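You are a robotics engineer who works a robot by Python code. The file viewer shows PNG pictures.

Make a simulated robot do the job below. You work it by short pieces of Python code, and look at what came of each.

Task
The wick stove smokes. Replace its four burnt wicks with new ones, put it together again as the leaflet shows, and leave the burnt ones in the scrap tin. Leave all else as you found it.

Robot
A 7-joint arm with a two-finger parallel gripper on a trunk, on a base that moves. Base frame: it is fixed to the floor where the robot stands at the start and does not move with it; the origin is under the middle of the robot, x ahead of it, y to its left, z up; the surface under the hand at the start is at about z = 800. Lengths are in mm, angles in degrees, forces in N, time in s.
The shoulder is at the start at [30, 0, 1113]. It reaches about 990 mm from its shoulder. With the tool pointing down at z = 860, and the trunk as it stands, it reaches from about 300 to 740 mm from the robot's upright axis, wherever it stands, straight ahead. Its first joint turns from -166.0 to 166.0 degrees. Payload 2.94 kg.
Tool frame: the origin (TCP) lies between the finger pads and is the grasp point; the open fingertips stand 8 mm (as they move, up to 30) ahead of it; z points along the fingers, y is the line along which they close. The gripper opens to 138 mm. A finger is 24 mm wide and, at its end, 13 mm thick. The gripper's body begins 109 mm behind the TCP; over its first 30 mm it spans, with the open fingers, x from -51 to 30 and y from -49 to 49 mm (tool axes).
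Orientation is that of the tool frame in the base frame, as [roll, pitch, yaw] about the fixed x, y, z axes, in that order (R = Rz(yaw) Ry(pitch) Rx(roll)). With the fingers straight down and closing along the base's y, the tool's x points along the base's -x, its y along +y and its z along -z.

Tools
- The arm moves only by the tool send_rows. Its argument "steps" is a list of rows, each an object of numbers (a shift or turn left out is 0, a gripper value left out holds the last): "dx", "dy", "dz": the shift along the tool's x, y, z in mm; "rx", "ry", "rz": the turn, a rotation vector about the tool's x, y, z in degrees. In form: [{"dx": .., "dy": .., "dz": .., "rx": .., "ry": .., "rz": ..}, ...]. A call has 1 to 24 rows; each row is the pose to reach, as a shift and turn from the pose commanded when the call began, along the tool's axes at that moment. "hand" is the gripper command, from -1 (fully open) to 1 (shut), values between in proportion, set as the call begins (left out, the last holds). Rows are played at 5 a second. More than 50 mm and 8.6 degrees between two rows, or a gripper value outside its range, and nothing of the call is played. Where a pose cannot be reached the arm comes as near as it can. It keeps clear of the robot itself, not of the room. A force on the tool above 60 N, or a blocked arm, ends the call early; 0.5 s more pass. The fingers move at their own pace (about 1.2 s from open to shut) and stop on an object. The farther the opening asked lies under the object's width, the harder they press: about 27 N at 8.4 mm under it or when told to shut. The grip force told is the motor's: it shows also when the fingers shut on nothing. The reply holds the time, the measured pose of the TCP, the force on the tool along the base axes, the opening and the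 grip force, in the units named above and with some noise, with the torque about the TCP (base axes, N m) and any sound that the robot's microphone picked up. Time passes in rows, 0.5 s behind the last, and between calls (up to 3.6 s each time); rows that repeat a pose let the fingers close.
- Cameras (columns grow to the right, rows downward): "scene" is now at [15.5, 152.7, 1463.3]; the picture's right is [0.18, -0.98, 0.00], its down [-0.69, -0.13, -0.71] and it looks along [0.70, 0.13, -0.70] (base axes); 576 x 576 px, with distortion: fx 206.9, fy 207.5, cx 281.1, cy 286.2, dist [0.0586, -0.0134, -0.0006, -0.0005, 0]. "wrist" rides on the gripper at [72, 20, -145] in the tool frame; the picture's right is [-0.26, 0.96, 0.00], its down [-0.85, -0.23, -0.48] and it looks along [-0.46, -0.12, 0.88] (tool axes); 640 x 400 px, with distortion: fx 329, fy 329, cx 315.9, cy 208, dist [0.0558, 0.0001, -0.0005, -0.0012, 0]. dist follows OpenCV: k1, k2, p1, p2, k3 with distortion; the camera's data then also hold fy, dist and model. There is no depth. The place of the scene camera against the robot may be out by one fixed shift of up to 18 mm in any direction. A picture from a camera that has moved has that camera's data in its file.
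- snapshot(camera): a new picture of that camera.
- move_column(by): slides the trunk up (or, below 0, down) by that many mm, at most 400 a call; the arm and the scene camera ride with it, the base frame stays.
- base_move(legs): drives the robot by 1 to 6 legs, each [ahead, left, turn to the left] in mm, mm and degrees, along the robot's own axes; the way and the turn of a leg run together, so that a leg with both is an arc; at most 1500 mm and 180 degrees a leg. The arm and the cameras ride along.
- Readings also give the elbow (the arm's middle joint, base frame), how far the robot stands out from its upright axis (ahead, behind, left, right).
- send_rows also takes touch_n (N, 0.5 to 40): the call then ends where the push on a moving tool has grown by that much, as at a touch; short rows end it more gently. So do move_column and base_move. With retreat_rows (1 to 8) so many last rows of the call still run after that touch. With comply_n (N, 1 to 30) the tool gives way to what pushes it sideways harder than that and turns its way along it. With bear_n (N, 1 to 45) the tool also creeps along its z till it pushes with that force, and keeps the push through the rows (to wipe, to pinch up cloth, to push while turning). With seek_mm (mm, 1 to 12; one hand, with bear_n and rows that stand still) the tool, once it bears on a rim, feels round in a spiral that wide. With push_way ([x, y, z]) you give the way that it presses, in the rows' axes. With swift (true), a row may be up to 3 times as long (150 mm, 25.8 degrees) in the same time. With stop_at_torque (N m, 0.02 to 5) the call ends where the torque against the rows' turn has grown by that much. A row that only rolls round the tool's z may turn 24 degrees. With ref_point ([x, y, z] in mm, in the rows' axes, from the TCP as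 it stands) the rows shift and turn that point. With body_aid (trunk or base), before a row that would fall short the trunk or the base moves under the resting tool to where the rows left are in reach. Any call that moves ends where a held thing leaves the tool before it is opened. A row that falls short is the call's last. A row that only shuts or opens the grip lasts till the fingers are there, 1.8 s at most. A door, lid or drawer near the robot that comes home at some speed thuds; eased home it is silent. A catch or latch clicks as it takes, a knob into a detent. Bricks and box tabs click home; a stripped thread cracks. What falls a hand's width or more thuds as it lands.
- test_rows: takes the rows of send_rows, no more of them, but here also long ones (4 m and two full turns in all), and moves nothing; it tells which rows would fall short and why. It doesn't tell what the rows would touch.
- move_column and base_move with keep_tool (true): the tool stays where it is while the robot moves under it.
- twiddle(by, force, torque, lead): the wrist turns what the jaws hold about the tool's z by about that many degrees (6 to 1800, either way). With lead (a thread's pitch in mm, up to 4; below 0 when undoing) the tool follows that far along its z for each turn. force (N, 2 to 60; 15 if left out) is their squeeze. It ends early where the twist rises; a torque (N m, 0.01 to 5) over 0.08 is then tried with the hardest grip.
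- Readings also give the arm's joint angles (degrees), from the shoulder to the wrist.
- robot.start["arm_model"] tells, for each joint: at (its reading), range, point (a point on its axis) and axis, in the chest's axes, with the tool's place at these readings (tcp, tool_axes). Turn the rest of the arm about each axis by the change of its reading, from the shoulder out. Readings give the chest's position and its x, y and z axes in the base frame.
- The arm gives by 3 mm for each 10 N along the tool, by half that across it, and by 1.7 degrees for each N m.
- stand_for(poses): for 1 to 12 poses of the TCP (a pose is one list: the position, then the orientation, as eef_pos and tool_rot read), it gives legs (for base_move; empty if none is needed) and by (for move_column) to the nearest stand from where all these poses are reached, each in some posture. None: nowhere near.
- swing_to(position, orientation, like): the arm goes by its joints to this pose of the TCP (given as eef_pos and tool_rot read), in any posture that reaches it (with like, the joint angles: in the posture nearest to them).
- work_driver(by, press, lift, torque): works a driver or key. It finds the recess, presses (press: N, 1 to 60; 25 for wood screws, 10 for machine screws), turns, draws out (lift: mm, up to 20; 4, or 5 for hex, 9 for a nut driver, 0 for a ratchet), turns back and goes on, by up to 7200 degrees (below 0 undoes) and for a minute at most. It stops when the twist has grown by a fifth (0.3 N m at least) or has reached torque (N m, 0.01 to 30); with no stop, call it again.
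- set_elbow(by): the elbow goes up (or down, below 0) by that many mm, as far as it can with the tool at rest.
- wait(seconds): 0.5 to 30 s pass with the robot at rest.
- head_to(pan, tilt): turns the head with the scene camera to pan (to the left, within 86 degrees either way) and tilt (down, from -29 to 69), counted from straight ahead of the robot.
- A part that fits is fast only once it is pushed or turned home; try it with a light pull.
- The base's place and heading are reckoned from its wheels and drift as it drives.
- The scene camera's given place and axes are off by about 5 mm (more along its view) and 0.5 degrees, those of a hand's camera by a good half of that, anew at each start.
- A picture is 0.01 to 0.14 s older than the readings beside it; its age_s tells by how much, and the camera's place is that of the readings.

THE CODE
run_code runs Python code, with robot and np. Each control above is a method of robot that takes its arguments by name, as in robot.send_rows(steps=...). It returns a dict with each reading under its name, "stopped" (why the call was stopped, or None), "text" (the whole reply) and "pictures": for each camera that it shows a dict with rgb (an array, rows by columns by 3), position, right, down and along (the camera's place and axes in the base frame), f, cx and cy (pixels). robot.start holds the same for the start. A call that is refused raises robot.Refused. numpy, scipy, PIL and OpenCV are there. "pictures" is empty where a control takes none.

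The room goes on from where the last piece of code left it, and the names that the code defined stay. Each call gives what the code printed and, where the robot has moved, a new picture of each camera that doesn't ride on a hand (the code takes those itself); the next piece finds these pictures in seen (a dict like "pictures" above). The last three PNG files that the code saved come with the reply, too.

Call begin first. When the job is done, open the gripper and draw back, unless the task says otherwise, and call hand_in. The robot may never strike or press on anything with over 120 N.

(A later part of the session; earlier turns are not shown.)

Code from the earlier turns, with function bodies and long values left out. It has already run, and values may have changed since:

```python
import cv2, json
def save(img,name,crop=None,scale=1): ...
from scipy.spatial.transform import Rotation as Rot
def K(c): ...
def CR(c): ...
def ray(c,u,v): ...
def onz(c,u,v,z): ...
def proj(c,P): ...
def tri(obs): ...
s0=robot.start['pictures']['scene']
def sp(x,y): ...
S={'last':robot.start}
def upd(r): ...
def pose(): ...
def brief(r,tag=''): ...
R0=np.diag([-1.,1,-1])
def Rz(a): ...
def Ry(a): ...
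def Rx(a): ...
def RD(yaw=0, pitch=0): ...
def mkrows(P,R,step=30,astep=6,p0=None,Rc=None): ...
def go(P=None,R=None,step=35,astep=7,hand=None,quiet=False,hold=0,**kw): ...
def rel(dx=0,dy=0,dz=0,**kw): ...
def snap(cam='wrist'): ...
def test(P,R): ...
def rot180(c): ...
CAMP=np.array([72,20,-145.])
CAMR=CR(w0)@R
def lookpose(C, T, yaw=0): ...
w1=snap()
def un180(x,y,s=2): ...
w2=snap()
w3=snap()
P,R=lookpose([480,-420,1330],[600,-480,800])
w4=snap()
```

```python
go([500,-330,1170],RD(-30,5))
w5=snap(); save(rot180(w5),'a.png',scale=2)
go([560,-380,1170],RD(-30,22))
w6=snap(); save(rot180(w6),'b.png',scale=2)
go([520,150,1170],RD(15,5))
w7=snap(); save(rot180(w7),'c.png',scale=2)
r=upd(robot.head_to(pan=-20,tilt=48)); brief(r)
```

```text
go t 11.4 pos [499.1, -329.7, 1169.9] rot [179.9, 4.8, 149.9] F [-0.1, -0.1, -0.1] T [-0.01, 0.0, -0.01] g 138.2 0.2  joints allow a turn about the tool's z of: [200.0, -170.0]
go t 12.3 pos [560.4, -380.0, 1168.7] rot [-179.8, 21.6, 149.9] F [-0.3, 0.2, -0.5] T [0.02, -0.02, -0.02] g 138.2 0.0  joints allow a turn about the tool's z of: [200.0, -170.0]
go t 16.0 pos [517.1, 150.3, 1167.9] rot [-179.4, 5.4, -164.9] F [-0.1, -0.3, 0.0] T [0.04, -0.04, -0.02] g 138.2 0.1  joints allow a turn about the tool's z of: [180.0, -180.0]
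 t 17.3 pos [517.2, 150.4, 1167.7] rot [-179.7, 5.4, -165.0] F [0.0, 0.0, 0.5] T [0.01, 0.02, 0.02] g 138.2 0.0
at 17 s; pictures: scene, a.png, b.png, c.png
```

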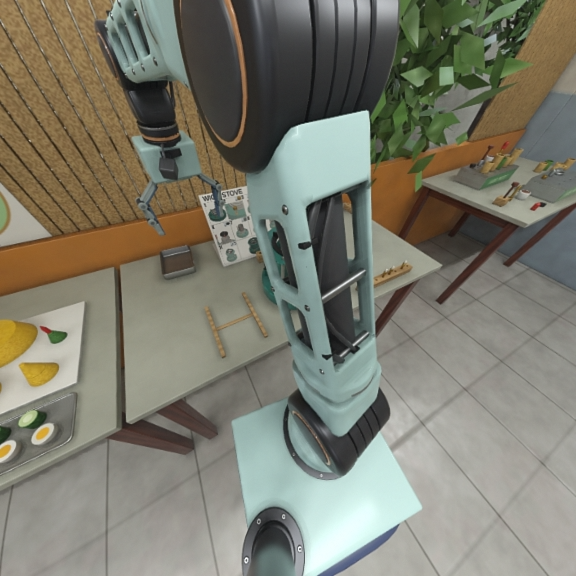

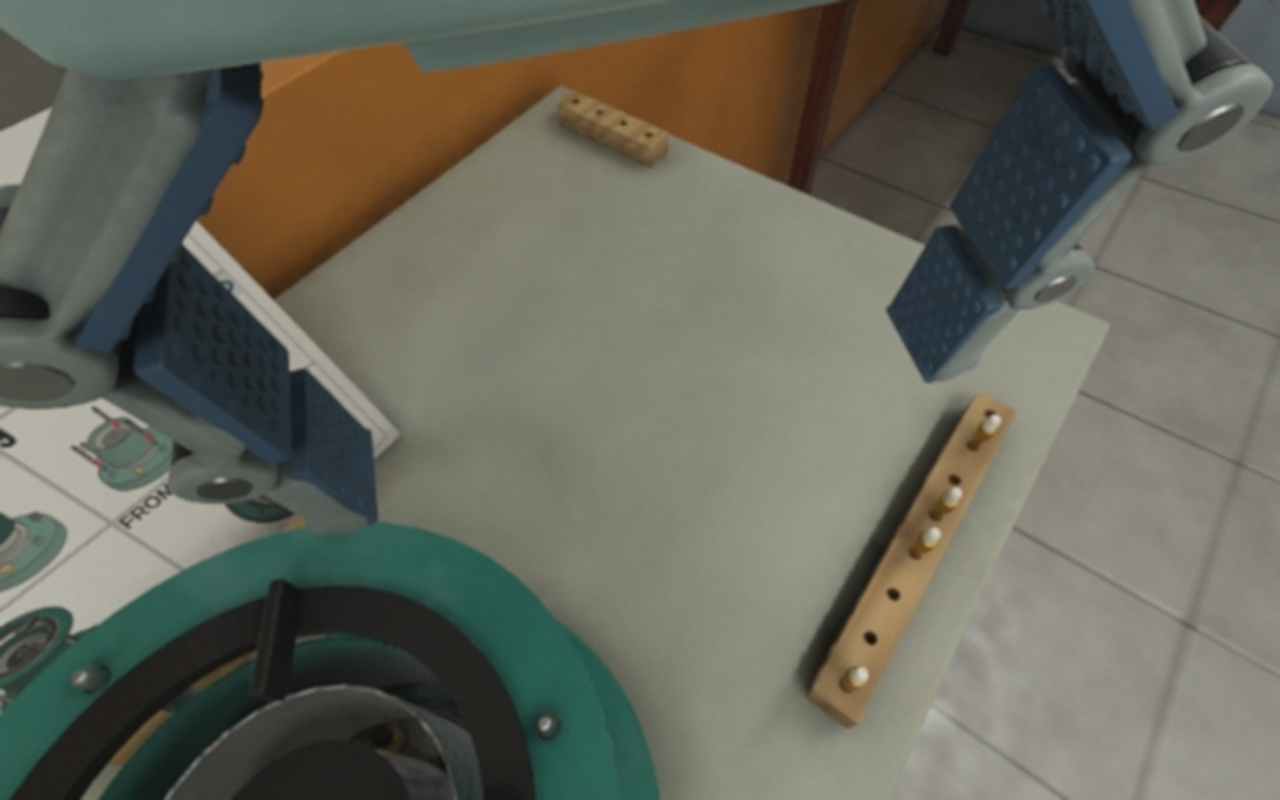

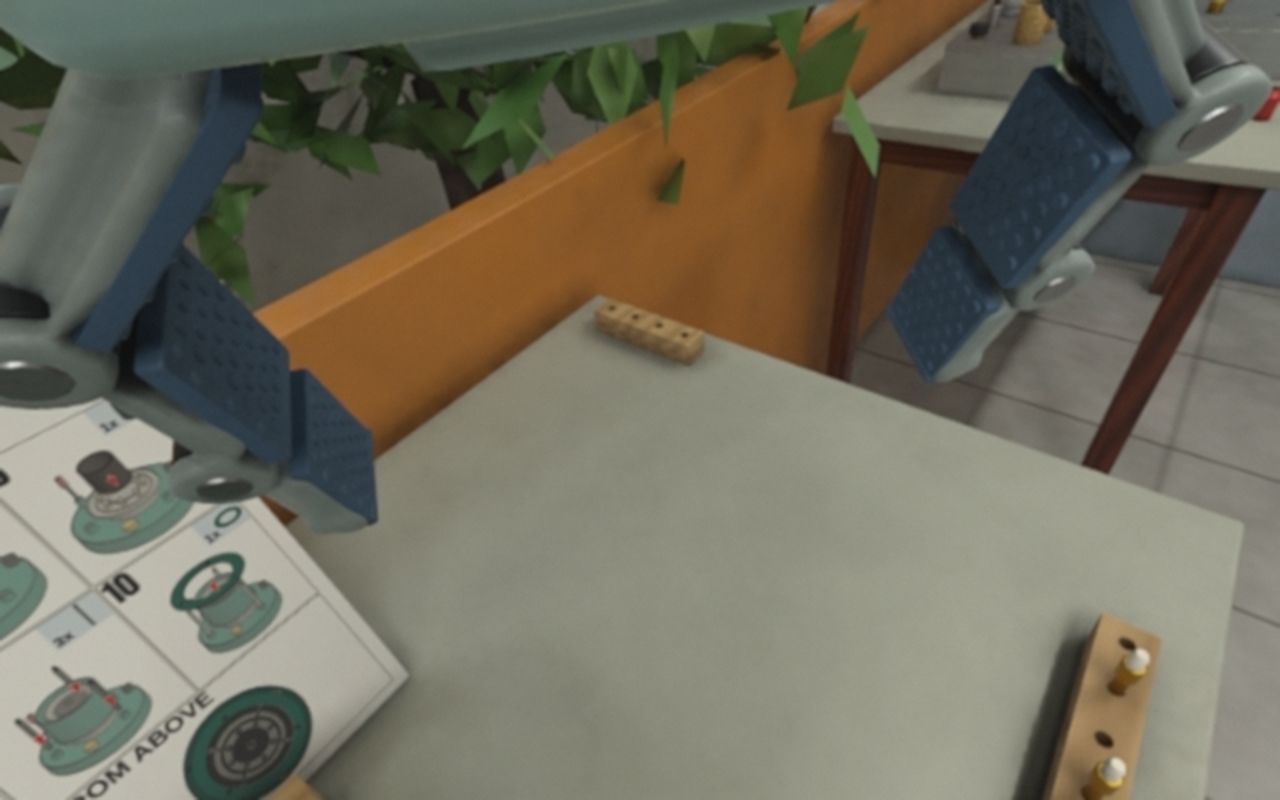

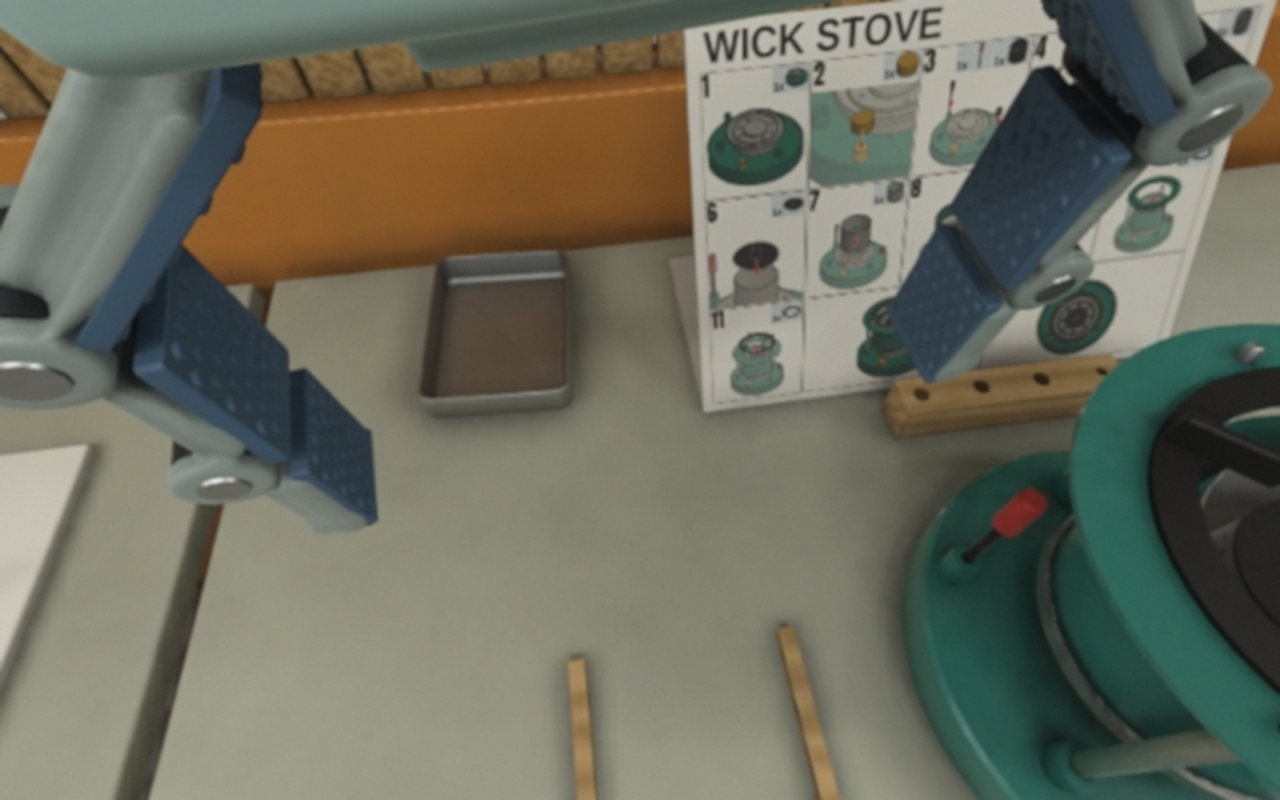

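```python
def ortho(c,z,x0,x1,y0,y1,res=1.0,grid=50,gain=1.0):
    xs=np.arange(x1,x0,-res); ys=np.arange(y1,y0,-res)
    X,Y=np.meshgrid(xs,ys,indexing='ij')
    P=np.stack([X.ravel(),Y.ravel(),np.full(X.size,z)],1)
    q=(P-np.array(c['position']))@CR(c).T
    x=q[:,0]/q[:,2];y=q[:,1]/q[:,2];r2=x*x+y*y;k1,k2,p1,p2,k3=c['dist']
    f=1+k1*r2+k2*r2*r2
    u=c['f']*(x*f+2*p1*x*y+p2*(r2+2*x*x))+c['cx']; v=c['fy']*(y*f+p1*(r2+2*y*y)+2*p2*x*y)+c['cy']
    u[(q[:,2]<=0)|(r2>4)]=-9
    im=cv2.remap(np.asarray(c['rgb'],np.uint8),u.reshape(X.shape).astype(np.float32),v.reshape(X.shape).astype(np.float32),cv2.INTER_CUBIC)
    if gain!=1: im=(255*(im/255.)**(1/gain)).astype(np.uint8)
    if grid:
        ov=im.copy()
        for gx in np.arange(np.ceil(x0/grid)*grid,x1,grid):
            rr=int(round((x1-gx)/res)); cv2.line(ov,(0,rr),(im.shape[1],rr),(255,255,0),1); cv2.putText(im,str(int(gx)),(2,rr-2),0,0.4,(255,0,0),1);cv2.putText(ov,str(int(gx)),(2,rr-2),0,0.4,(255,0,0),1)
        for gy in np.arange(np.ceil(y0/grid)*grid,y1,grid):
            cc=int(round((y1-gy)/res)); cv2.line(ov,(cc,0),(cc,im.shape[0]),(255,255,0),1); cv2.putText(im,str(int(gy)),(cc+2,12),0,0.4,(255,0,0),1);cv2.putText(ov,str(int(gy)),(cc+2,12),0,0.4,(255,0,0),1)
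        im=cv2.addWeighted(im,0.7,ov,0.3,0)
    return im
def T2(n,*o):
    P,res=tri([(c,*un180(x,y)) for c,x,y in o]); print(n,P,[list(a) for a in res]); return P
T2('pinBack',(w3,650,160),(w4,287,182),(w1,1058,630),(w2,770,712),(w5,86,678),(w7,1252,351))
T2('pinR',(w3,895,455),(w4,522,485),(w5,546,725))
T2('pinL',(w3,496,509),(w4,64,555))
T2('leafBR',(w3,843,107),(w4,617,143),(w5,400,435),(w6,409,677),(w1,1052,520))
T2('leafBL',(w3,347,171),(w7,704,412),(w1,407,604),(w2,287,607))
T2('hole2',(w3,1060,584),(w4,800,605),(w5,870,638))
T2('hole3',(w3,1112,577),(w4,848,597),(w5,893,594))
T2('hole6',(w4,989,575),(w5,954,480),(w6,1104,739))
T2('tip1',(w3,1045,601),(w4,765,622),(w5,859,676))
T2('tip7',(w4,1076,574),(w5,992,422),(w6,1141,657))
T2('tablecorner',(w5,1109,324),(w6,1243,524))
T2('rack far R',(w3,391,390),(w7,786,627))
T2('rack near R',(w3,409,680),(w4,113,745))
T2('prong NE out',(w3,804,203),(w4,428,231),(w5,281,582))
T2('prong NE in',(w3,754,273),(w4,374,294),(w5,260,694))
m=np.maximum.reduce([np.zeros((800,1400,3),np.uint8)])
a=ortho(w7,803,250,1050,-900,500); b=ortho(w5,803,250,1050,-900,500); c=ortho(w3,803,250,1050,-900,500)
m=c.copy(); m[:,:400]=a[:,:400]; m[:,850:]=b[:,850:]
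save(m,'a.png'); save(c,'b.png')
```

```text
pinBack [ 632.63 -148.77 1025.69] [[np.float64(0.1), np.float64(-0.8)], [np.float64(0.5), np.float64(-0.2)], [np.float64(2.1), np.float64(-0.3)], [np.float64(0.7), np.float64(-0.7)], [np.float64(-0.5), np.float64(2.6)], [np.float64(-1.0), np.float64(0.1)]]
pinR [ 489.21 -261.96 1022.92] [[np.float64(0.6), np.float64(-1.8)], [np.float64(0.7), np.float64(0.5)], [np.float64(-0.2), np.float64(2.5)]]
pinL [ 463.95  -81.27 1029.1 ] [[np.float64(0.0), np.float64(-0.8)], [np.float64(-0.2), np.float64(0.9)]]
leafBR [ 789.24 -308.61  808.99] [[np.float64(0.2), np.float64(-1.1)], [np.float64(1.1), np.float64(0.1)], [np.float64(0.3), np.float64(0.7)], [np.float64(-0.7), np.float64(1.6)], [np.float64(0.2), np.float64(-0.6)]]
leafBL [732.32 104.61 806.78] [[np.float64(-0.6), np.float64(-0.2)], [np.float64(-0.0), np.float64(0.1)], [np.float64(0.5), np.float64(-0.3)], [np.float64(0.3), np.float64(0.4)]]
hole2 [ 407.51 -446.14  822.71] [[np.float64(0.3), np.float64(-0.9)], [np.float64(-0.1), np.float64(-0.2)], [np.float64(0.8), np.float64(1.0)]]
hole3 [ 412.93 -483.3   821.26] [[np.float64(0.3), np.float64(-1.2)], [np.float64(-0.1), np.float64(0.0)], [np.float64(0.9), np.float64(1.0)]]
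hole6 [ 426.84 -600.83  805.38] [[np.float64(0.2), np.float64(-0.1)], [np.float64(0.5), np.float64(-0.5)], [np.float64(-0.5), np.float64(1.0)]]
tip1 [ 403.19 -407.12  871.08] [[np.float64(0.7), np.float64(-1.0)], [np.float64(0.5), np.float64(-0.5)], [np.float64(0.6), np.float64(2.2)]]
tip7 [ 431.97 -641.17  843.91] [[np.float64(0.9), np.float64(0.4)], [np.float64(-0.4), np.float64(-0.3)], [np.float64(-0.1), np.float64(1.0)]]
tablecorner [ 409.58 -870.21  774.09] [[np.float64(0.6), np.float64(-0.7)], [np.float64(-0.5), np.float64(0.9)]]
rack far R [548.44  56.09 812.25] [[np.float64(0.1), np.float64(0.5)], [np.float64(-0.1), np.float64(-0.6)]]
rack near R [330.06  28.52 806.19] [[np.float64(0.1), np.float64(-0.7)], [np.float64(-0.3), np.float64(0.8)]]
prong NE out [ 603.87 -219.65 1039.64] [[np.float64(0.6), np.float64(-1.6)], [np.float64(-0.7), np.float64(-0.2)], [np.float64(1.4), np.float64(1.3)]]
prong NE in [ 571.81 -196.13 1039.1 ] [[np.float64(1.0), np.float64(-0.3)], [np.float64(1.0), np.float64(-1.9)], [np.float64(-0.6), np.float64(3.9)]]
at 17 s; pictures: a.png, b.png
```

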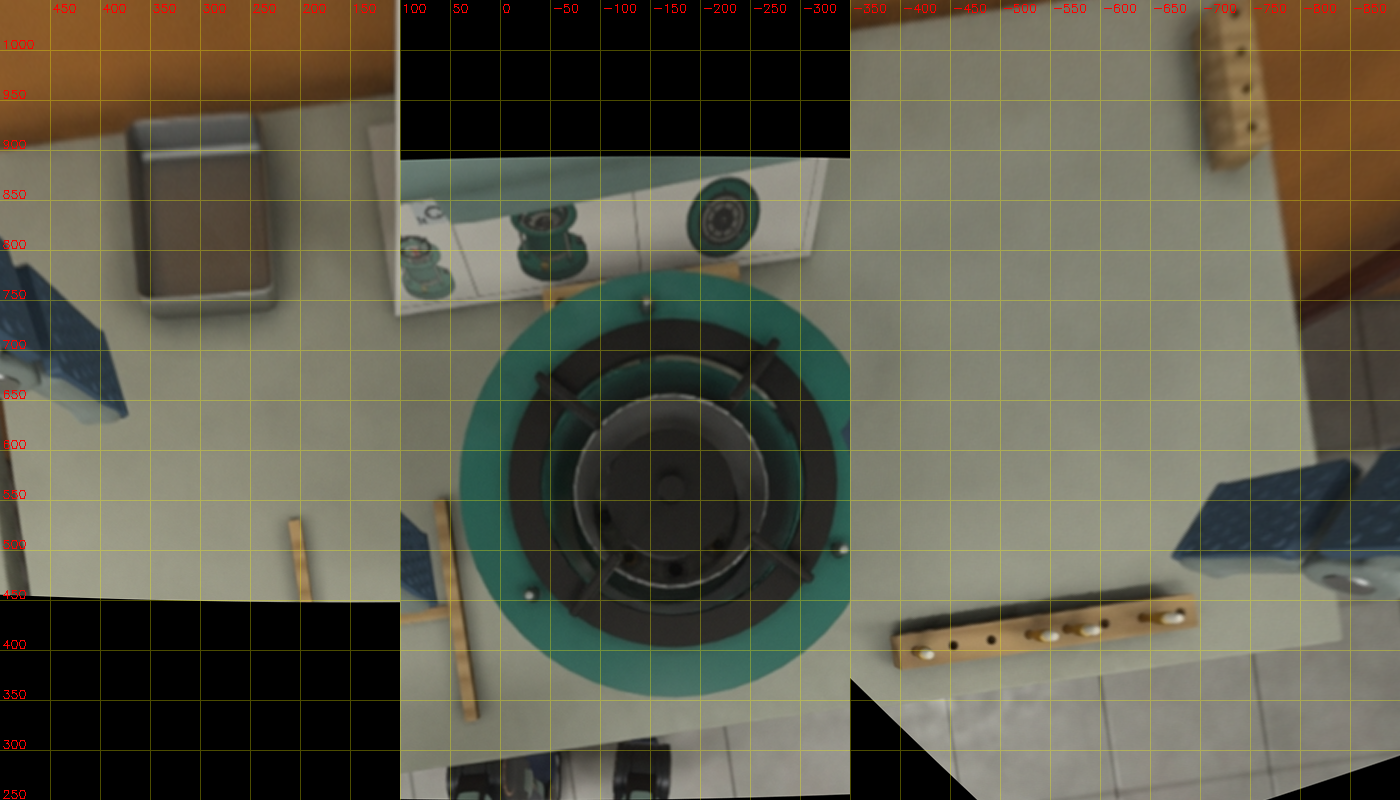

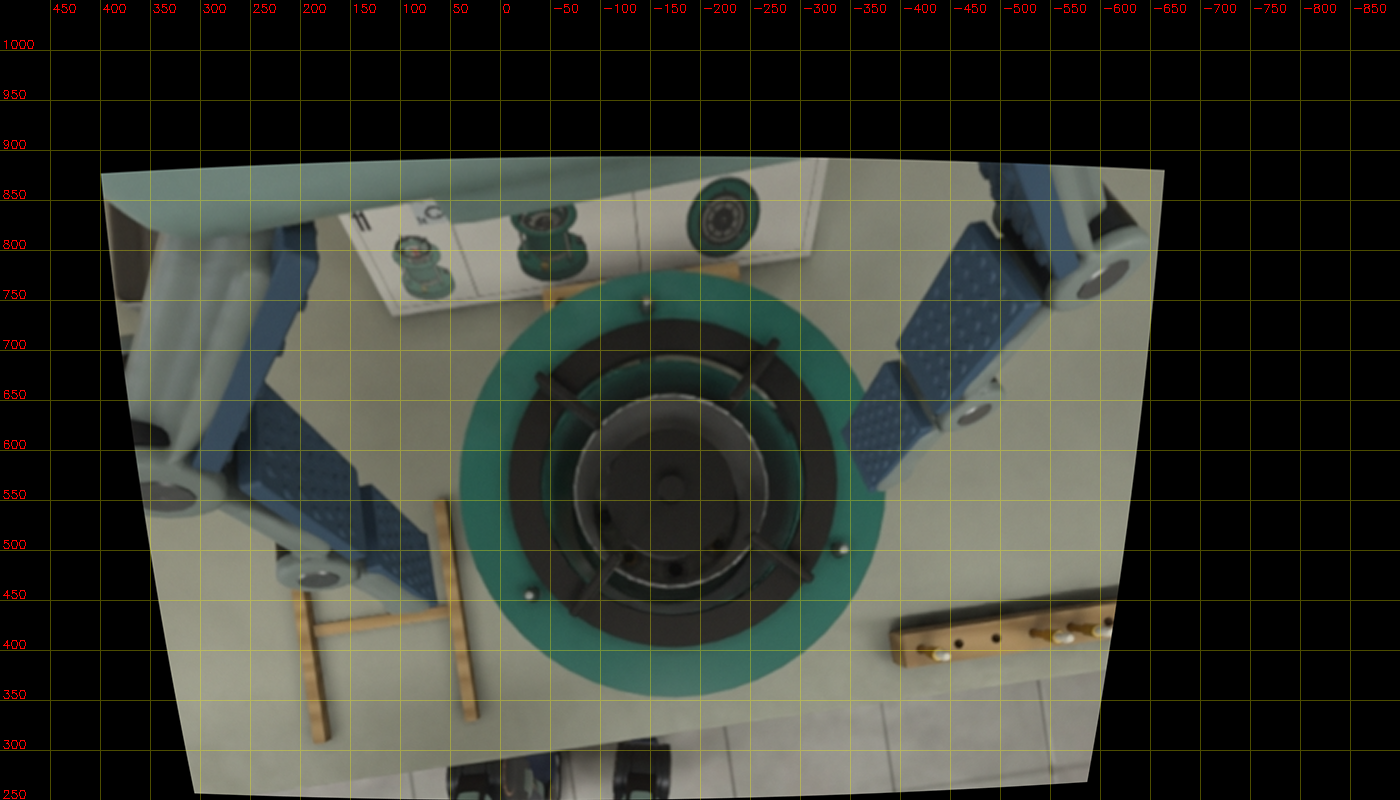

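```python
import time
t=time.time()
for i in range(5):
    r=robot.snapshot(camera='wrist'); print(r.keys() if i==0 else '',r['pictures']['wrist']['position'],r['pictures']['wrist']['along']*100)
print(time.time()-t)
for i in range(4):
    r=upd(robot.wait(seconds=0.5)); print(r['time_s'],r['eef_pos'],r['tool_rot'],r['robot x, y, heading'],r['chest position'],r['joint angles'])
robot.head_to(pan=-5,tilt=48)
P,R=lookpose([450,200,1060],[528,-164,880],yaw=-75); print(P,Rot.from_matrix(R).as_euler('xyz',degrees=True)); test(P,R)
```

```text
dict_keys(['stopped', 'text', 'taken', 'pictures']) [ 429.4  147.9 1305. ] [ 55.59   1.42 -83.12]
 [ 429.4  147.9 1305. ] [ 55.59   1.42 -83.12]
 [ 429.4  147.9 1305. ] [ 55.59   1.42 -83.12]
 [ 429.4  147.9 1305. ] [ 55.59   1.42 -83.12]
 [ 429.4  147.9 1305. ] [ 55.59   1.42 -83.12]
4.116799354553223
17.8 [517.2, 150.4, 1167.7] [-179.7, 5.4, -165.0] [-1.3, 2.7, -0.1] [-0.3, 0.6, 1113.0] [-18.1, 16.2, -0.9, 81.1, -0.3, 77.3, 2.3]
18.3 [517.2, 150.4, 1167.7] [-179.7, 5.4, -165.0] [-1.3, 2.7, -0.1] [-0.3, 0.6, 1113.0] [-18.1, 16.2, -0.9, 81.1, -0.3, 77.3, 2.3]
18.9 [517.2, 150.4, 1167.7] [-179.7, 5.4, -165.0] [-1.3, 2.7, -0.1] [-0.3, 0.6, 1113.0] [-18.1, 16.2, -0.9, 81.1, -0.3, 77.3, 2.3]
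19.4 [517.2, 150.4, 1167.7] [-179.7, 5.4, -165.0] [-1.3, 2.7, -0.1] [-0.3, 0.6, 1113.0] [-18.1, 16.2, -0.9, 81.1, -0.3, 77.3, 2.3]
[480.5   57.75 986.22] [-167.98   34.03  122.1 ]
every row is in reach
at 21 s; pictures: scene
```

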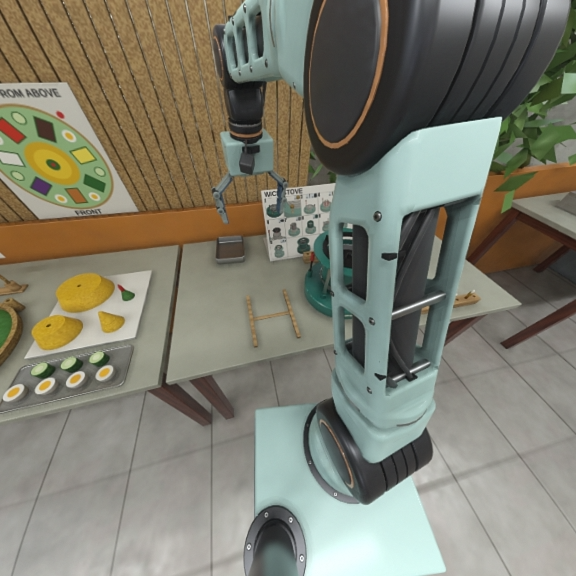

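```python
P,R=lookpose([480,230,1150],[528,-164,930],yaw=-83); print(P); go(P,R)
w8=snap(); save(rot180(w8),'a.png',scale=2)
P,R=lookpose([480,240,1010],[528,-164,960],yaw=-83); print(P); test(P,R); go(P,R)
w9=snap(); save(rot180(w9),'b.png',scale=2)
```

```text
[ 497.15   89.9  1068.23]
go t 23.6 pos [497.6, 86.5, 1069.4] rot [-170.5, 31.6, 115.0] F [-0.1, -0.3, -0.8] T [0.0, 0.0, -0.02] g 138.2 0.1  joints allow a turn about the tool's z of: [140.0, -290.0]
[499.14  79.64 987.03]
every row is in reach
go t 24.8 pos [498.6, 81.8, 987.8] rot [-159.4, 51.5, 122.3] F [-0.3, -1.2, 0.6] T [0.06, -0.01, 0.02] g 138.2 0.1  joints allow a turn about the tool's z of: [130.0, -310.0]
at 25 s; pictures: scene, a.png, b.png
```

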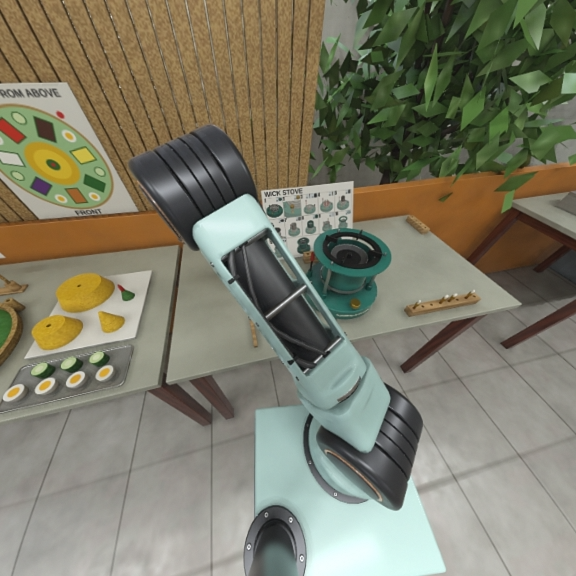

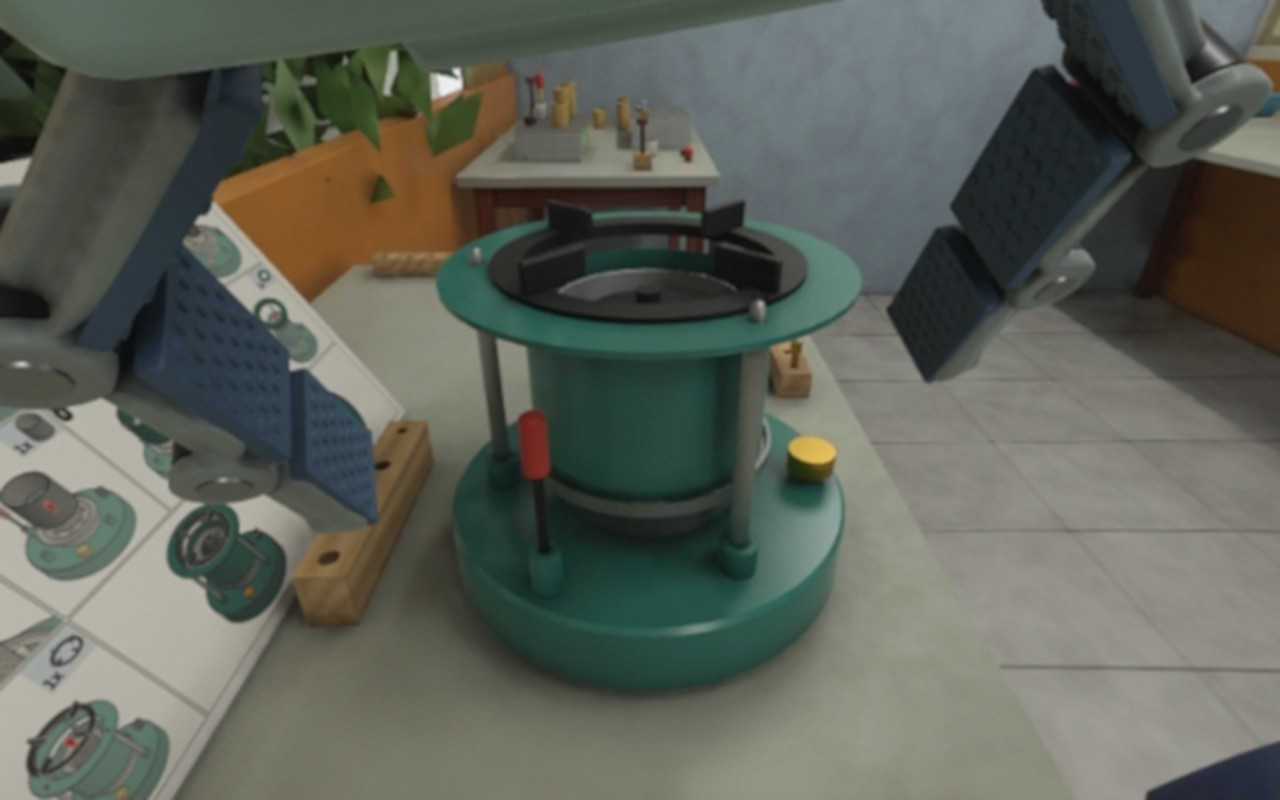

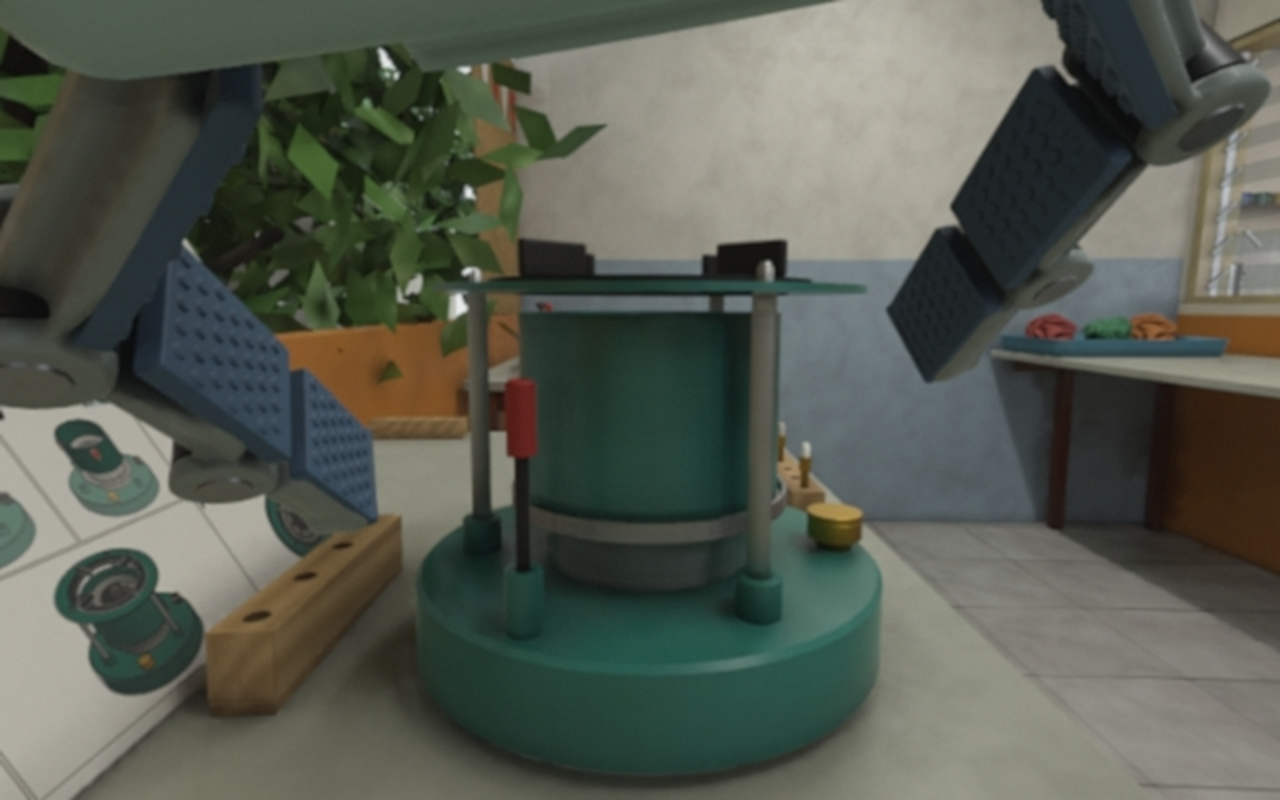

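```python
def snap(cam='wrist'):
    c=robot.snapshot(camera=cam)['pictures'][cam]; c=dict(c); c['tp'],c['tR']=pose(); c['g']=S['last']['grip_width']; return c
def settle(t=0.5): return upd(robot.wait(seconds=t))
go([480,100,1150],RD(-20,10),quiet=True)
go([420,-400,1150],RD(-30,0),quiet=True)
cal=[]
Tg=np.array([412,-483,822.])
def calview(yaw,pitch,dist=270,off=(0,0),roll=0):
    R=Rz(yaw)@Rx(roll)@Ry(-pitch)@R0
    a=R@CAMR[2]; C=Tg-a*dist+R@CAMR[0]*off[0]+R@CAMR[1]*off[1]
    return C-R@CAMP,R
plan=[(-30,0,290,(0,0)),(-90,0,290,(0,0)),(-90,-25,290,(0,0)),(-40,-25,280,(0,0)),(0,-10,280,(0,0)),(45,0,280,(0,0)),(90,-15,280,(0,0))]
for pl in plan:
    P,R=calview(*pl); print(pl,P,P+R@CAMP,end=' '); test(P,R)
```

```text
(-30, 0, 290, (0, 0)) [ 367.96 -437.96  932.22] [ 315.61 -384.64 1077.22] every row is in reach
(-90, 0, 290, (0, 0)) [ 428.99 -422.34  932.22] [ 448.99 -350.34 1077.22] every row is in reach
(-90, -25, 290, (0, 0)) [ 428.99 -474.61  947.53] [ 448.99 -470.63 1109.37] every row is in reach
(-40, -25, 280, (0, 0)) [ 416.   -465.84  937.62] [ 425.81 -447.97 1099.47] would fall short: row 1 (row 1: joint 6 at its end (1 is at the shoulder); short by 13.0 mm and 2.0 degrees; no clear posture reaches the last pose from here; it does with the base 100.0 mm ahead and 0.0 to the left; it does with the tool turned by [-10.0, -11.0, 0.0] degrees about the base axes; with body_aid the robot looks for a place from which the rows are in reach)
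(0, -10, 280, (0, 0)) [ 374.38 -467.29  931.62] [ 328.65 -447.29 1086.92] every row is in reach
(45, 0, 280, (0, 0)) [ 361.23 -511.55  923.42] [ 296.18 -548.32 1068.42] every row is in reach
(90, -15, 280, (0, 0)) [ 396.29 -510.92  934.48] [ 376.29 -542.94 1093.18] every row is in reach
at 31 s; pictures: scene
```

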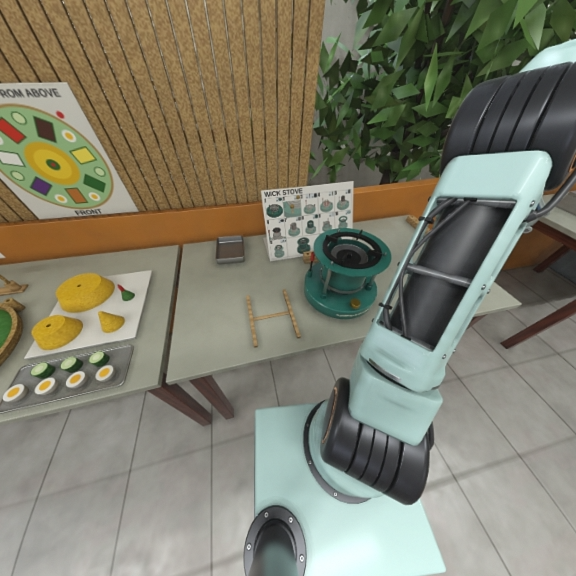

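```python
Tg=np.array([415,-500,822.])
plan=[(-30,0,280,(0,0)),(-90,0,280,(0,0)),(-90,-25,270,(0,0)),(-45,-15,270,(0,0)),(0,-10,270,(0,0)),(45,0,280,(0,0)),(90,-15,275,(0,0)),(10,10,330,(0,40))]
cal=[]
for pl in plan:
    P,R=calview(*pl); r=go(P,R,quiet=True); settle(); cal.append(snap()); c=cal[-1]
    print(pl,c['tp']-P,c['tR'].T@(c['position']-c['tp']))
def mosaic(ims,cols):
    ims=list(ims)
    while len(ims)%cols: ims.append(np.zeros_like(ims[0]))
    return np.vstack([np.hstack(ims[i:i+cols]) for i in range(0,len(ims),cols)])
save(mosaic([rot180(c) for c in cal[:4]],2),'a.png'); save(mosaic([rot180(c) for c in cal[4:]],2),'b.png')
```

```text
(-30, 0, 280, (0, 0)) [-1.48  1.05  0.78] [  72.29   21.05 -144.24]
(-90, 0, 280, (0, 0)) [-0.81  0.82 -0.72] [  70.63   19.44 -144.82]
(-90, -25, 270, (0, 0)) [-0.94  4.96 -0.71] [  72.62   20.13 -145.48]
(-45, -15, 270, (0, 0)) [1.22 0.66 0.3 ] [  72.28   18.69 -144.45]
(0, -10, 270, (0, 0)) [-1.66  1.76  0.04] [  71.95   18.59 -144.74]
(45, 0, 280, (0, 0)) [ 1.17 -0.95 -0.42] [  72.92   19.13 -145.99]
(90, -15, 275, (0, 0)) [-0.23 -0.85  0.26] [  71.83   20.19 -145.28]
(10, 10, 330, (0, 40)) [-0.92 -1.45  1.59] [  73.23   20.89 -144.98]
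at 50 s; pictures: scene, a.png, b.png
```

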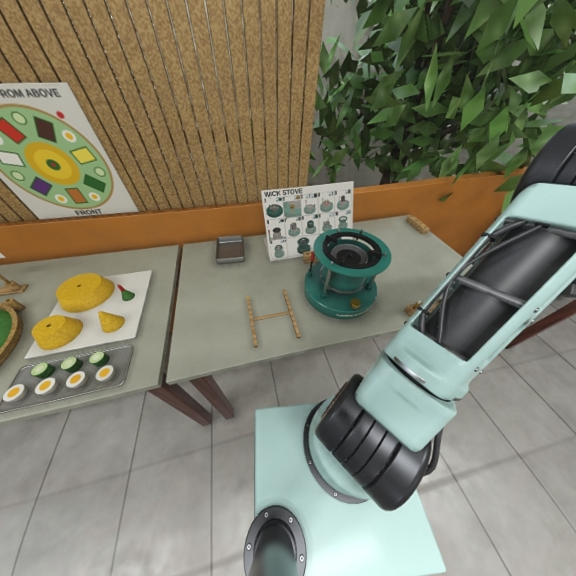

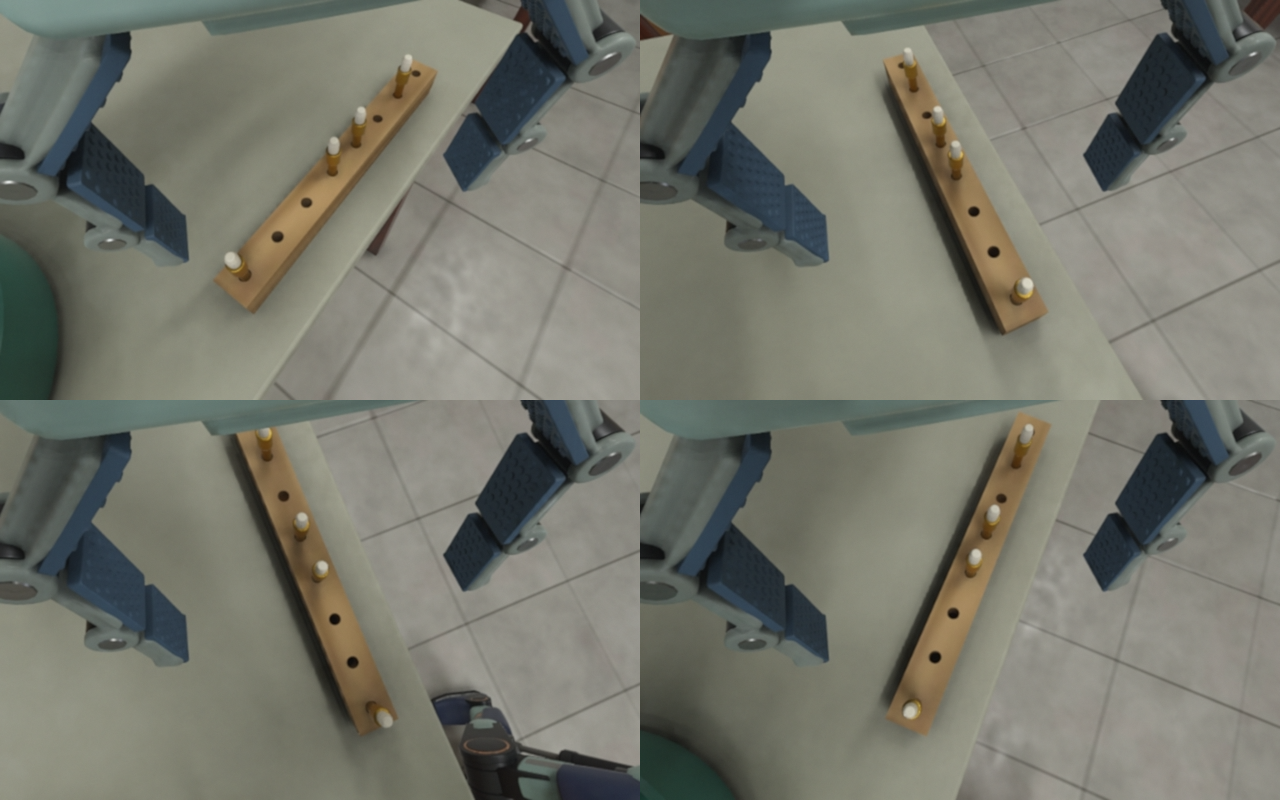

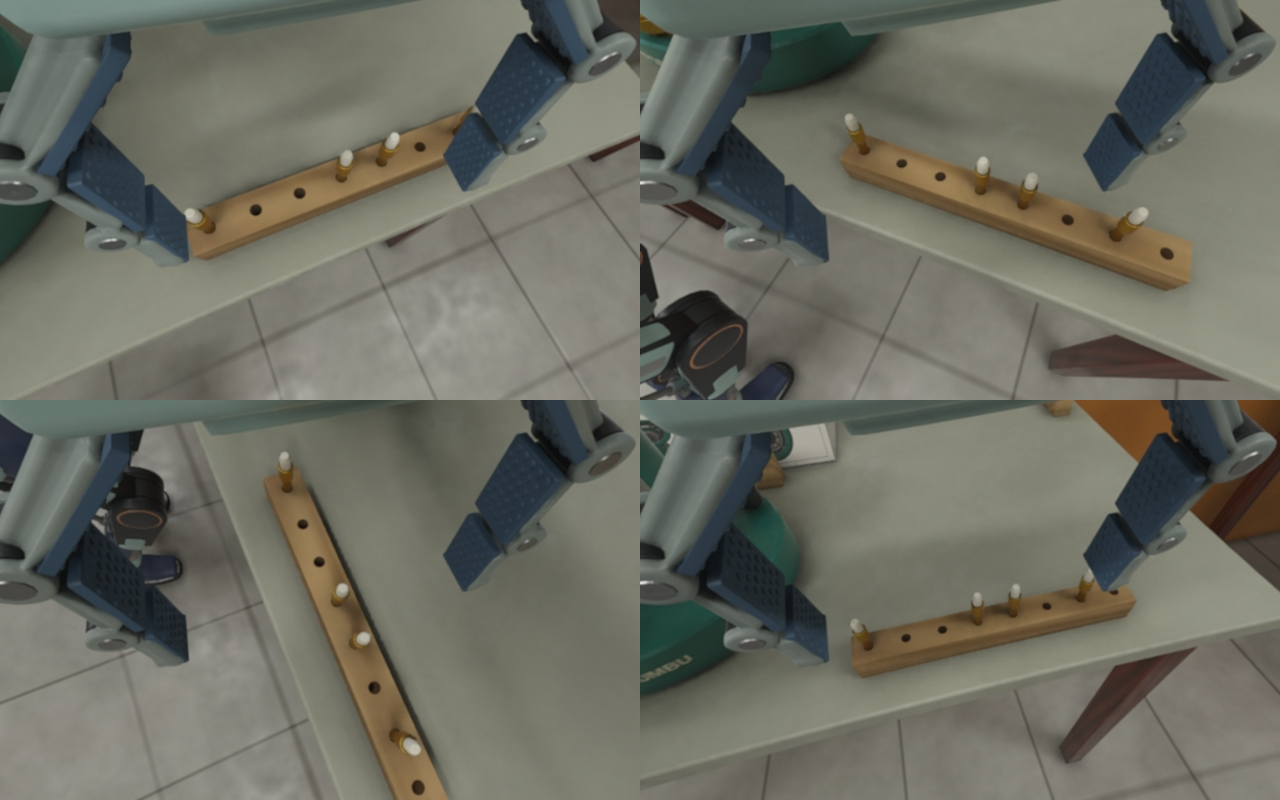

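```python
from scipy.optimize import least_squares
from scipy import ndimage as ndi
def darkblob(c,u,v,rad=10,ch=0):
    g=np.asarray(c['rgb'],float)[...,ch]
    u0,v0=int(round(u)),int(round(v))
    if not(rad<u0<639-rad and rad<v0<399-rad): return None
    w=g[v0-rad:v0+rad+1,u0-rad:u0+rad+1]
    lo=w[rad-4:rad+5,rad-4:rad+5].min(); hi=np.percentile(w,70); th=(lo+hi)/2
    lab,n=ndi.label(w<th); i=np.unravel_index(np.argmin(w[rad-4:rad+5,rad-4:rad+5]),(9,9)); l=lab[i[0]+rad-4,i[1]+rad-4]
    m=ndi.binary_dilation(lab==l); wt=np.clip((th+(hi-lo)*.15-w)/((hi-lo)*.3),0,1)*m
    yy,xx=np.mgrid[:2*rad+1,:2*rad+1]
    return np.array([(wt*xx).sum()/wt.sum()+u0-rad,(wt*yy).sum()/wt.sum()+v0-rad,wt.sum()])
man={0:{2:(277,237),3:(306,202),6:(377,118)},1:{2:(353,252),3:(333,211)},2:{2:(352,262),3:(334,219),6:(283,96)},3:{2:(295,257),3:(313,213),6:(361,98)},
4:{2:(255,210),3:(299,193),6:(419,147)},5:{2:(261,163),3:(300,176),6:(427,219),8:(526,253)},6:{2:(302,124),3:(319,161),6:(374,287),8:(418,387)},7:{2:(266,237),3:(302,229),6:(406,206)}}
obs=[]
for i,d in man.items():
    for h,(x,y) in d.items():
        b=darkblob(cal[i],639-x,399-y,rad=9)
        if b is not None: obs.append((i,h,b[0],b[1]))
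def corr(c,x,mode):
    c2=dict(c)
    if mode=='cam': Rc=CR(c); p=np.array(c['position'],float)
    else: Rc=CAMRn@c['tR'].T; p=c['tp']+c['tR']@CAMP
    p=p+Rc.T@x[:3]; Rc=Rot.from_rotvec(x[3:6],degrees=True).as_matrix()@Rc
    c2['position']=p; c2['right'],c2['down'],c2['along']=Rc; return c2
CAMRn=np.mean([CR(c)@c['tR'] for c in cal],0); u,_,vt=np.linalg.svd(CAMRn); CAMRn=u@vt; print(CAMRn*100)
for c in cal: print(Rot.from_matrix(CR(c)@c['tR']@CAMRn.T).as_rotvec(degrees=True))
hs=[2,3,6,8]
for mode in ['cam','eef']:
    def f(x):
        o=[]
        for i,h,u,v in obs: o+=list(proj(corr(cal[i],x,mode),x[6+3*hs.index(h):9+3*hs.index(h)])[0]-[u,v])
        return np.r_[o,x[:3]/3*.5,x[3:6]/.3*.5]
    x0=np.r_[np.zeros(6),407,-446,822,412,-483,822,428,-594,822,438,-668,822]
    s=least_squares(f,x0); print(mode,s.x[:6],s.x[6:].reshape(-1,3),np.sqrt(np.mean(s.fun[:-6]**2)),np.sqrt(np.diag(np.linalg.inv(s.jac.T@s.jac)))[:6]*.5)
    print(s.fun[:-6].reshape(-1,2).T)
```

```text
[[-26.21  96.51  -0.03]
 [-84.88 -23.06 -47.58]
 [-45.93 -12.44  87.95]]
[0.02 0.06 0.01]
[ 0.02 -0.08  0.04]
[-0.06 -0.08 -0.07]
[-0.    0.14  0.05]
[ 0.02  0.06 -0.13]
[ 0.03  0.05 -0.  ]
[ 0.01 -0.11  0.07]
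[-0.04 -0.05  0.03]
cam [ 0.5  -1.23  1.34  0.11 -0.21 -0.14] [[ 409.21 -441.4   828.74]
 [ 414.37 -477.17  828.62]
 [ 429.85 -584.6   828.05]
 [ 438.74 -655.03  831.46]] 0.6104530974318411 [0.95 0.93 2.01 0.19 0.2  0.26]
[[-1.13 -1.08 -0.98  0.07  0.09 -0.74 -0.57 -0.27  0.61  0.55  0.63  0.45  0.41  0.5   0.84  1.07  1.47  1.14 -0.64 -0.65 -0.85 -0.34 -0.36 -0.21
  -0.29]
 [ 0.29  0.18  0.06 -0.87 -0.73  0.66  0.64  0.33 -0.01  0.08  0.06  0.27  0.43  0.42 -0.3  -0.39 -0.48  0.33 -0.1  -0.13 -0.46 -1.08  0.52  0.43
   0.26]]
eef [-0.52 -0.65 -4.42 -0.01 -0.37 -0.26] [[ 409.44 -439.91  828.53]
 [ 414.65 -476.49  828.48]
 [ 430.2  -586.07  828.34]
 [ 440.53 -658.99  828.17]] 0.6308734508593559 [0.98 0.95 2.01 0.19 0.2  0.26]
[[ 0.41  0.37  0.19  1.03  0.92  0.37  0.51  0.63 -1.24 -1.2  -0.96 -1.06 -0.97 -0.82 -0.2  -0.09 -0.23 -0.75  0.48  0.44  0.24  0.22  0.94  0.89
   0.34]
 [-0.9  -0.92 -0.58  0.52  0.53 -0.65 -0.52 -0.48 -0.26 -0.26 -0.25  0.89  0.94  0.82 -0.03 -0.12 -0.14 -0.23  0.41  0.38  0.39  0.72 -0.29 -0.27
  -0.  ]]
at 50 s; pictures: none, as the robot has not moved
```

```python
go([400,-460,930],RD(-30,0),quiet=True); settle()
c=snap(); H3=np.array([414.5,-476.8,828.5])
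p00,R00=pose()
for i in range(10):
    if i:
        r=upd(robot.send_rows(steps=[dict(dy=3.0 if i<6 else -3.0)]*2)); 
    c=snap(); uv=proj(c,H3)[0]; b=darkblob(c,*uv,rad=10)
    print(R00.T@(c['tp']-p00),S['last']['tool_rot'],R00.T@(c['position']-p00),b[:2],R00.T@(onz(c,b[0],b[1],828.5)-H3),S['last']['chest position'])
```

```text
[0. 0. 0.] [179.9, 0.0, 149.9] [  72.3    19.49 -144.77] [308.71 171.29] [-0.48 -1.56 -0.  ] [0.6, -0.9, 1114.5]
[0.1  1.56 0.  ] [179.9, 0.0, 149.9] [  70.43   21.84 -143.86] [304.92 171.03] [-1.58 -2.28 -0.  ] [0.7, -0.8, 1114.5]
[-1.66  5.12 -0.39] [179.9, 0.0, 149.9] [  71.55   24.78 -146.36] [300.91 172.32] [-0.89 -2.77 -0.  ] [0.6, -0.7, 1114.5]
[-0.33  7.01 -0.09] [179.9, 0.0, 149.9] [  71.69   27.82 -145.05] [298.27 173.32] [-0.98 -2.28 -0.  ] [0.7, -0.8, 1114.5]
[-1.48 11.61 -0.58] [-180.0, 0.0, 149.9] [  72.23   30.74 -146.45] [294.13 174.  ] [-0.78 -2.58 -0.  ] [0.5, -0.7, 1114.5]
[-0.22 13.77 -1.98] [-180.0, 0.0, 149.9] [  72.12   33.35 -146.44] [290.74 174.13] [-0.15 -2.91 -0.01] [0.6, -0.9, 1114.5]
[-1.5   9.77 -0.48] [179.9, 0.0, 149.9] [  70.39   30.77 -146.25] [294.46 173.36] [-1.74 -2.14 -0.  ] [0.6, -0.9, 1114.5]
[-0.78  7.62  0.01] [179.9, 0.0, 149.9] [  72.31   27.69 -145.25] [298.3 172.8] [ 0.26 -2.02 -0.  ] [0.6, -1.0, 1114.5]
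[0.53 3.51 0.51] [179.9, 0.0, 149.9] [  73.26   24.14 -146.46] [302.42 172.19] [ 0.16 -2.07 -0.  ] [0.6, -0.9, 1114.5]
[ 1.64  1.24 -1.3 ] [179.9, 0.0, 149.9] [  72.38   21.63 -144.86] [305.47 171.34] [ 0.26 -2.37 -0.  ] [0.5, -1.0, 1114.5]
at 58 s; pictures: scene
```

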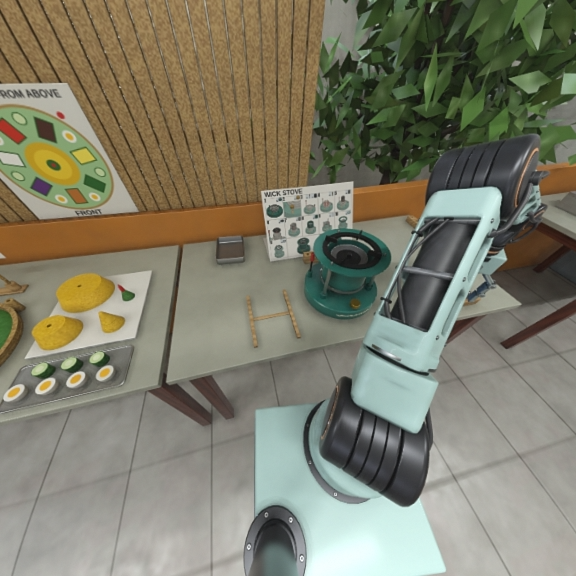

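```python
t=time.time()
for i in range(6):
    r=upd(robot.send_rows(steps=[dict(dy=0.0 if i<3 else 0.05*(-1)**i)])); 
    c=snap(); uv=proj(c,H3)[0]; b=darkblob(c,*uv,rad=10)
    print(r['time_s'],R00.T@(c['tp']-p00),S['last']['tool_rot'],R00.T@(c['position']-p00),b[:2],r['joint angles'])
print(time.time()-t)
for i in range(3):
    r=upd(robot.wait(seconds=1)); c=snap(); print(r['time_s'],R00.T@(c['tp']-p00),R00.T@(c['position']-p00),darkblob(c,*uv,rad=10))
```

```text
58.1 [ 1.66  1.47 -1.2 ] [179.9, 0.0, 149.9] [  72.4    21.86 -144.76] [305.17 171.48] [31.0, 47.3, -32.5, 78.1, 26.5, 62.2, -37.3]
58.4 [ 1.71  1.55 -1.2 ] [179.9, 0.0, 149.9] [  72.45   21.94 -144.76] [305.15 171.56] [30.9, 47.3, -32.5, 78.1, 26.5, 62.2, -37.3]
58.7 [ 1.71  1.55 -1.2 ] [179.9, 0.0, 149.9] [  72.45   21.94 -144.76] [305.12 171.55] [30.9, 47.3, -32.5, 78.1, 26.5, 62.2, -37.3]
59.0 [ 1.71  1.55 -1.2 ] [179.9, 0.0, 149.9] [  72.45   21.94 -144.76] [305.12 171.53] [30.9, 47.3, -32.5, 78.1, 26.5, 62.2, -37.3]
59.3 [ 1.71  1.55 -1.2 ] [179.9, 0.0, 149.9] [  72.4    21.86 -144.86] [305.13 171.51] [30.9, 47.3, -32.5, 78.1, 26.5, 62.2, -37.3]
59.6 [ 1.71  1.55 -1.2 ] [179.9, 0.0, 149.9] [  72.45   21.94 -144.76] [305.12 171.51] [30.9, 47.3, -32.5, 78.1, 26.5, 62.2, -37.3]
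6.5514421463012695
60.6 [ 1.71  1.55 -1.2 ] [  72.4    21.86 -144.86] [305.12 171.52  85.92]
61.6 [ 1.71  1.55 -1.2 ] [  72.45   21.94 -144.76] [305.13 171.54  86.61]
62.6 [ 1.71  1.55 -1.2 ] [  72.4    21.86 -144.76] [305.11 171.52  86.12]
at 63 s; pictures: scene
```

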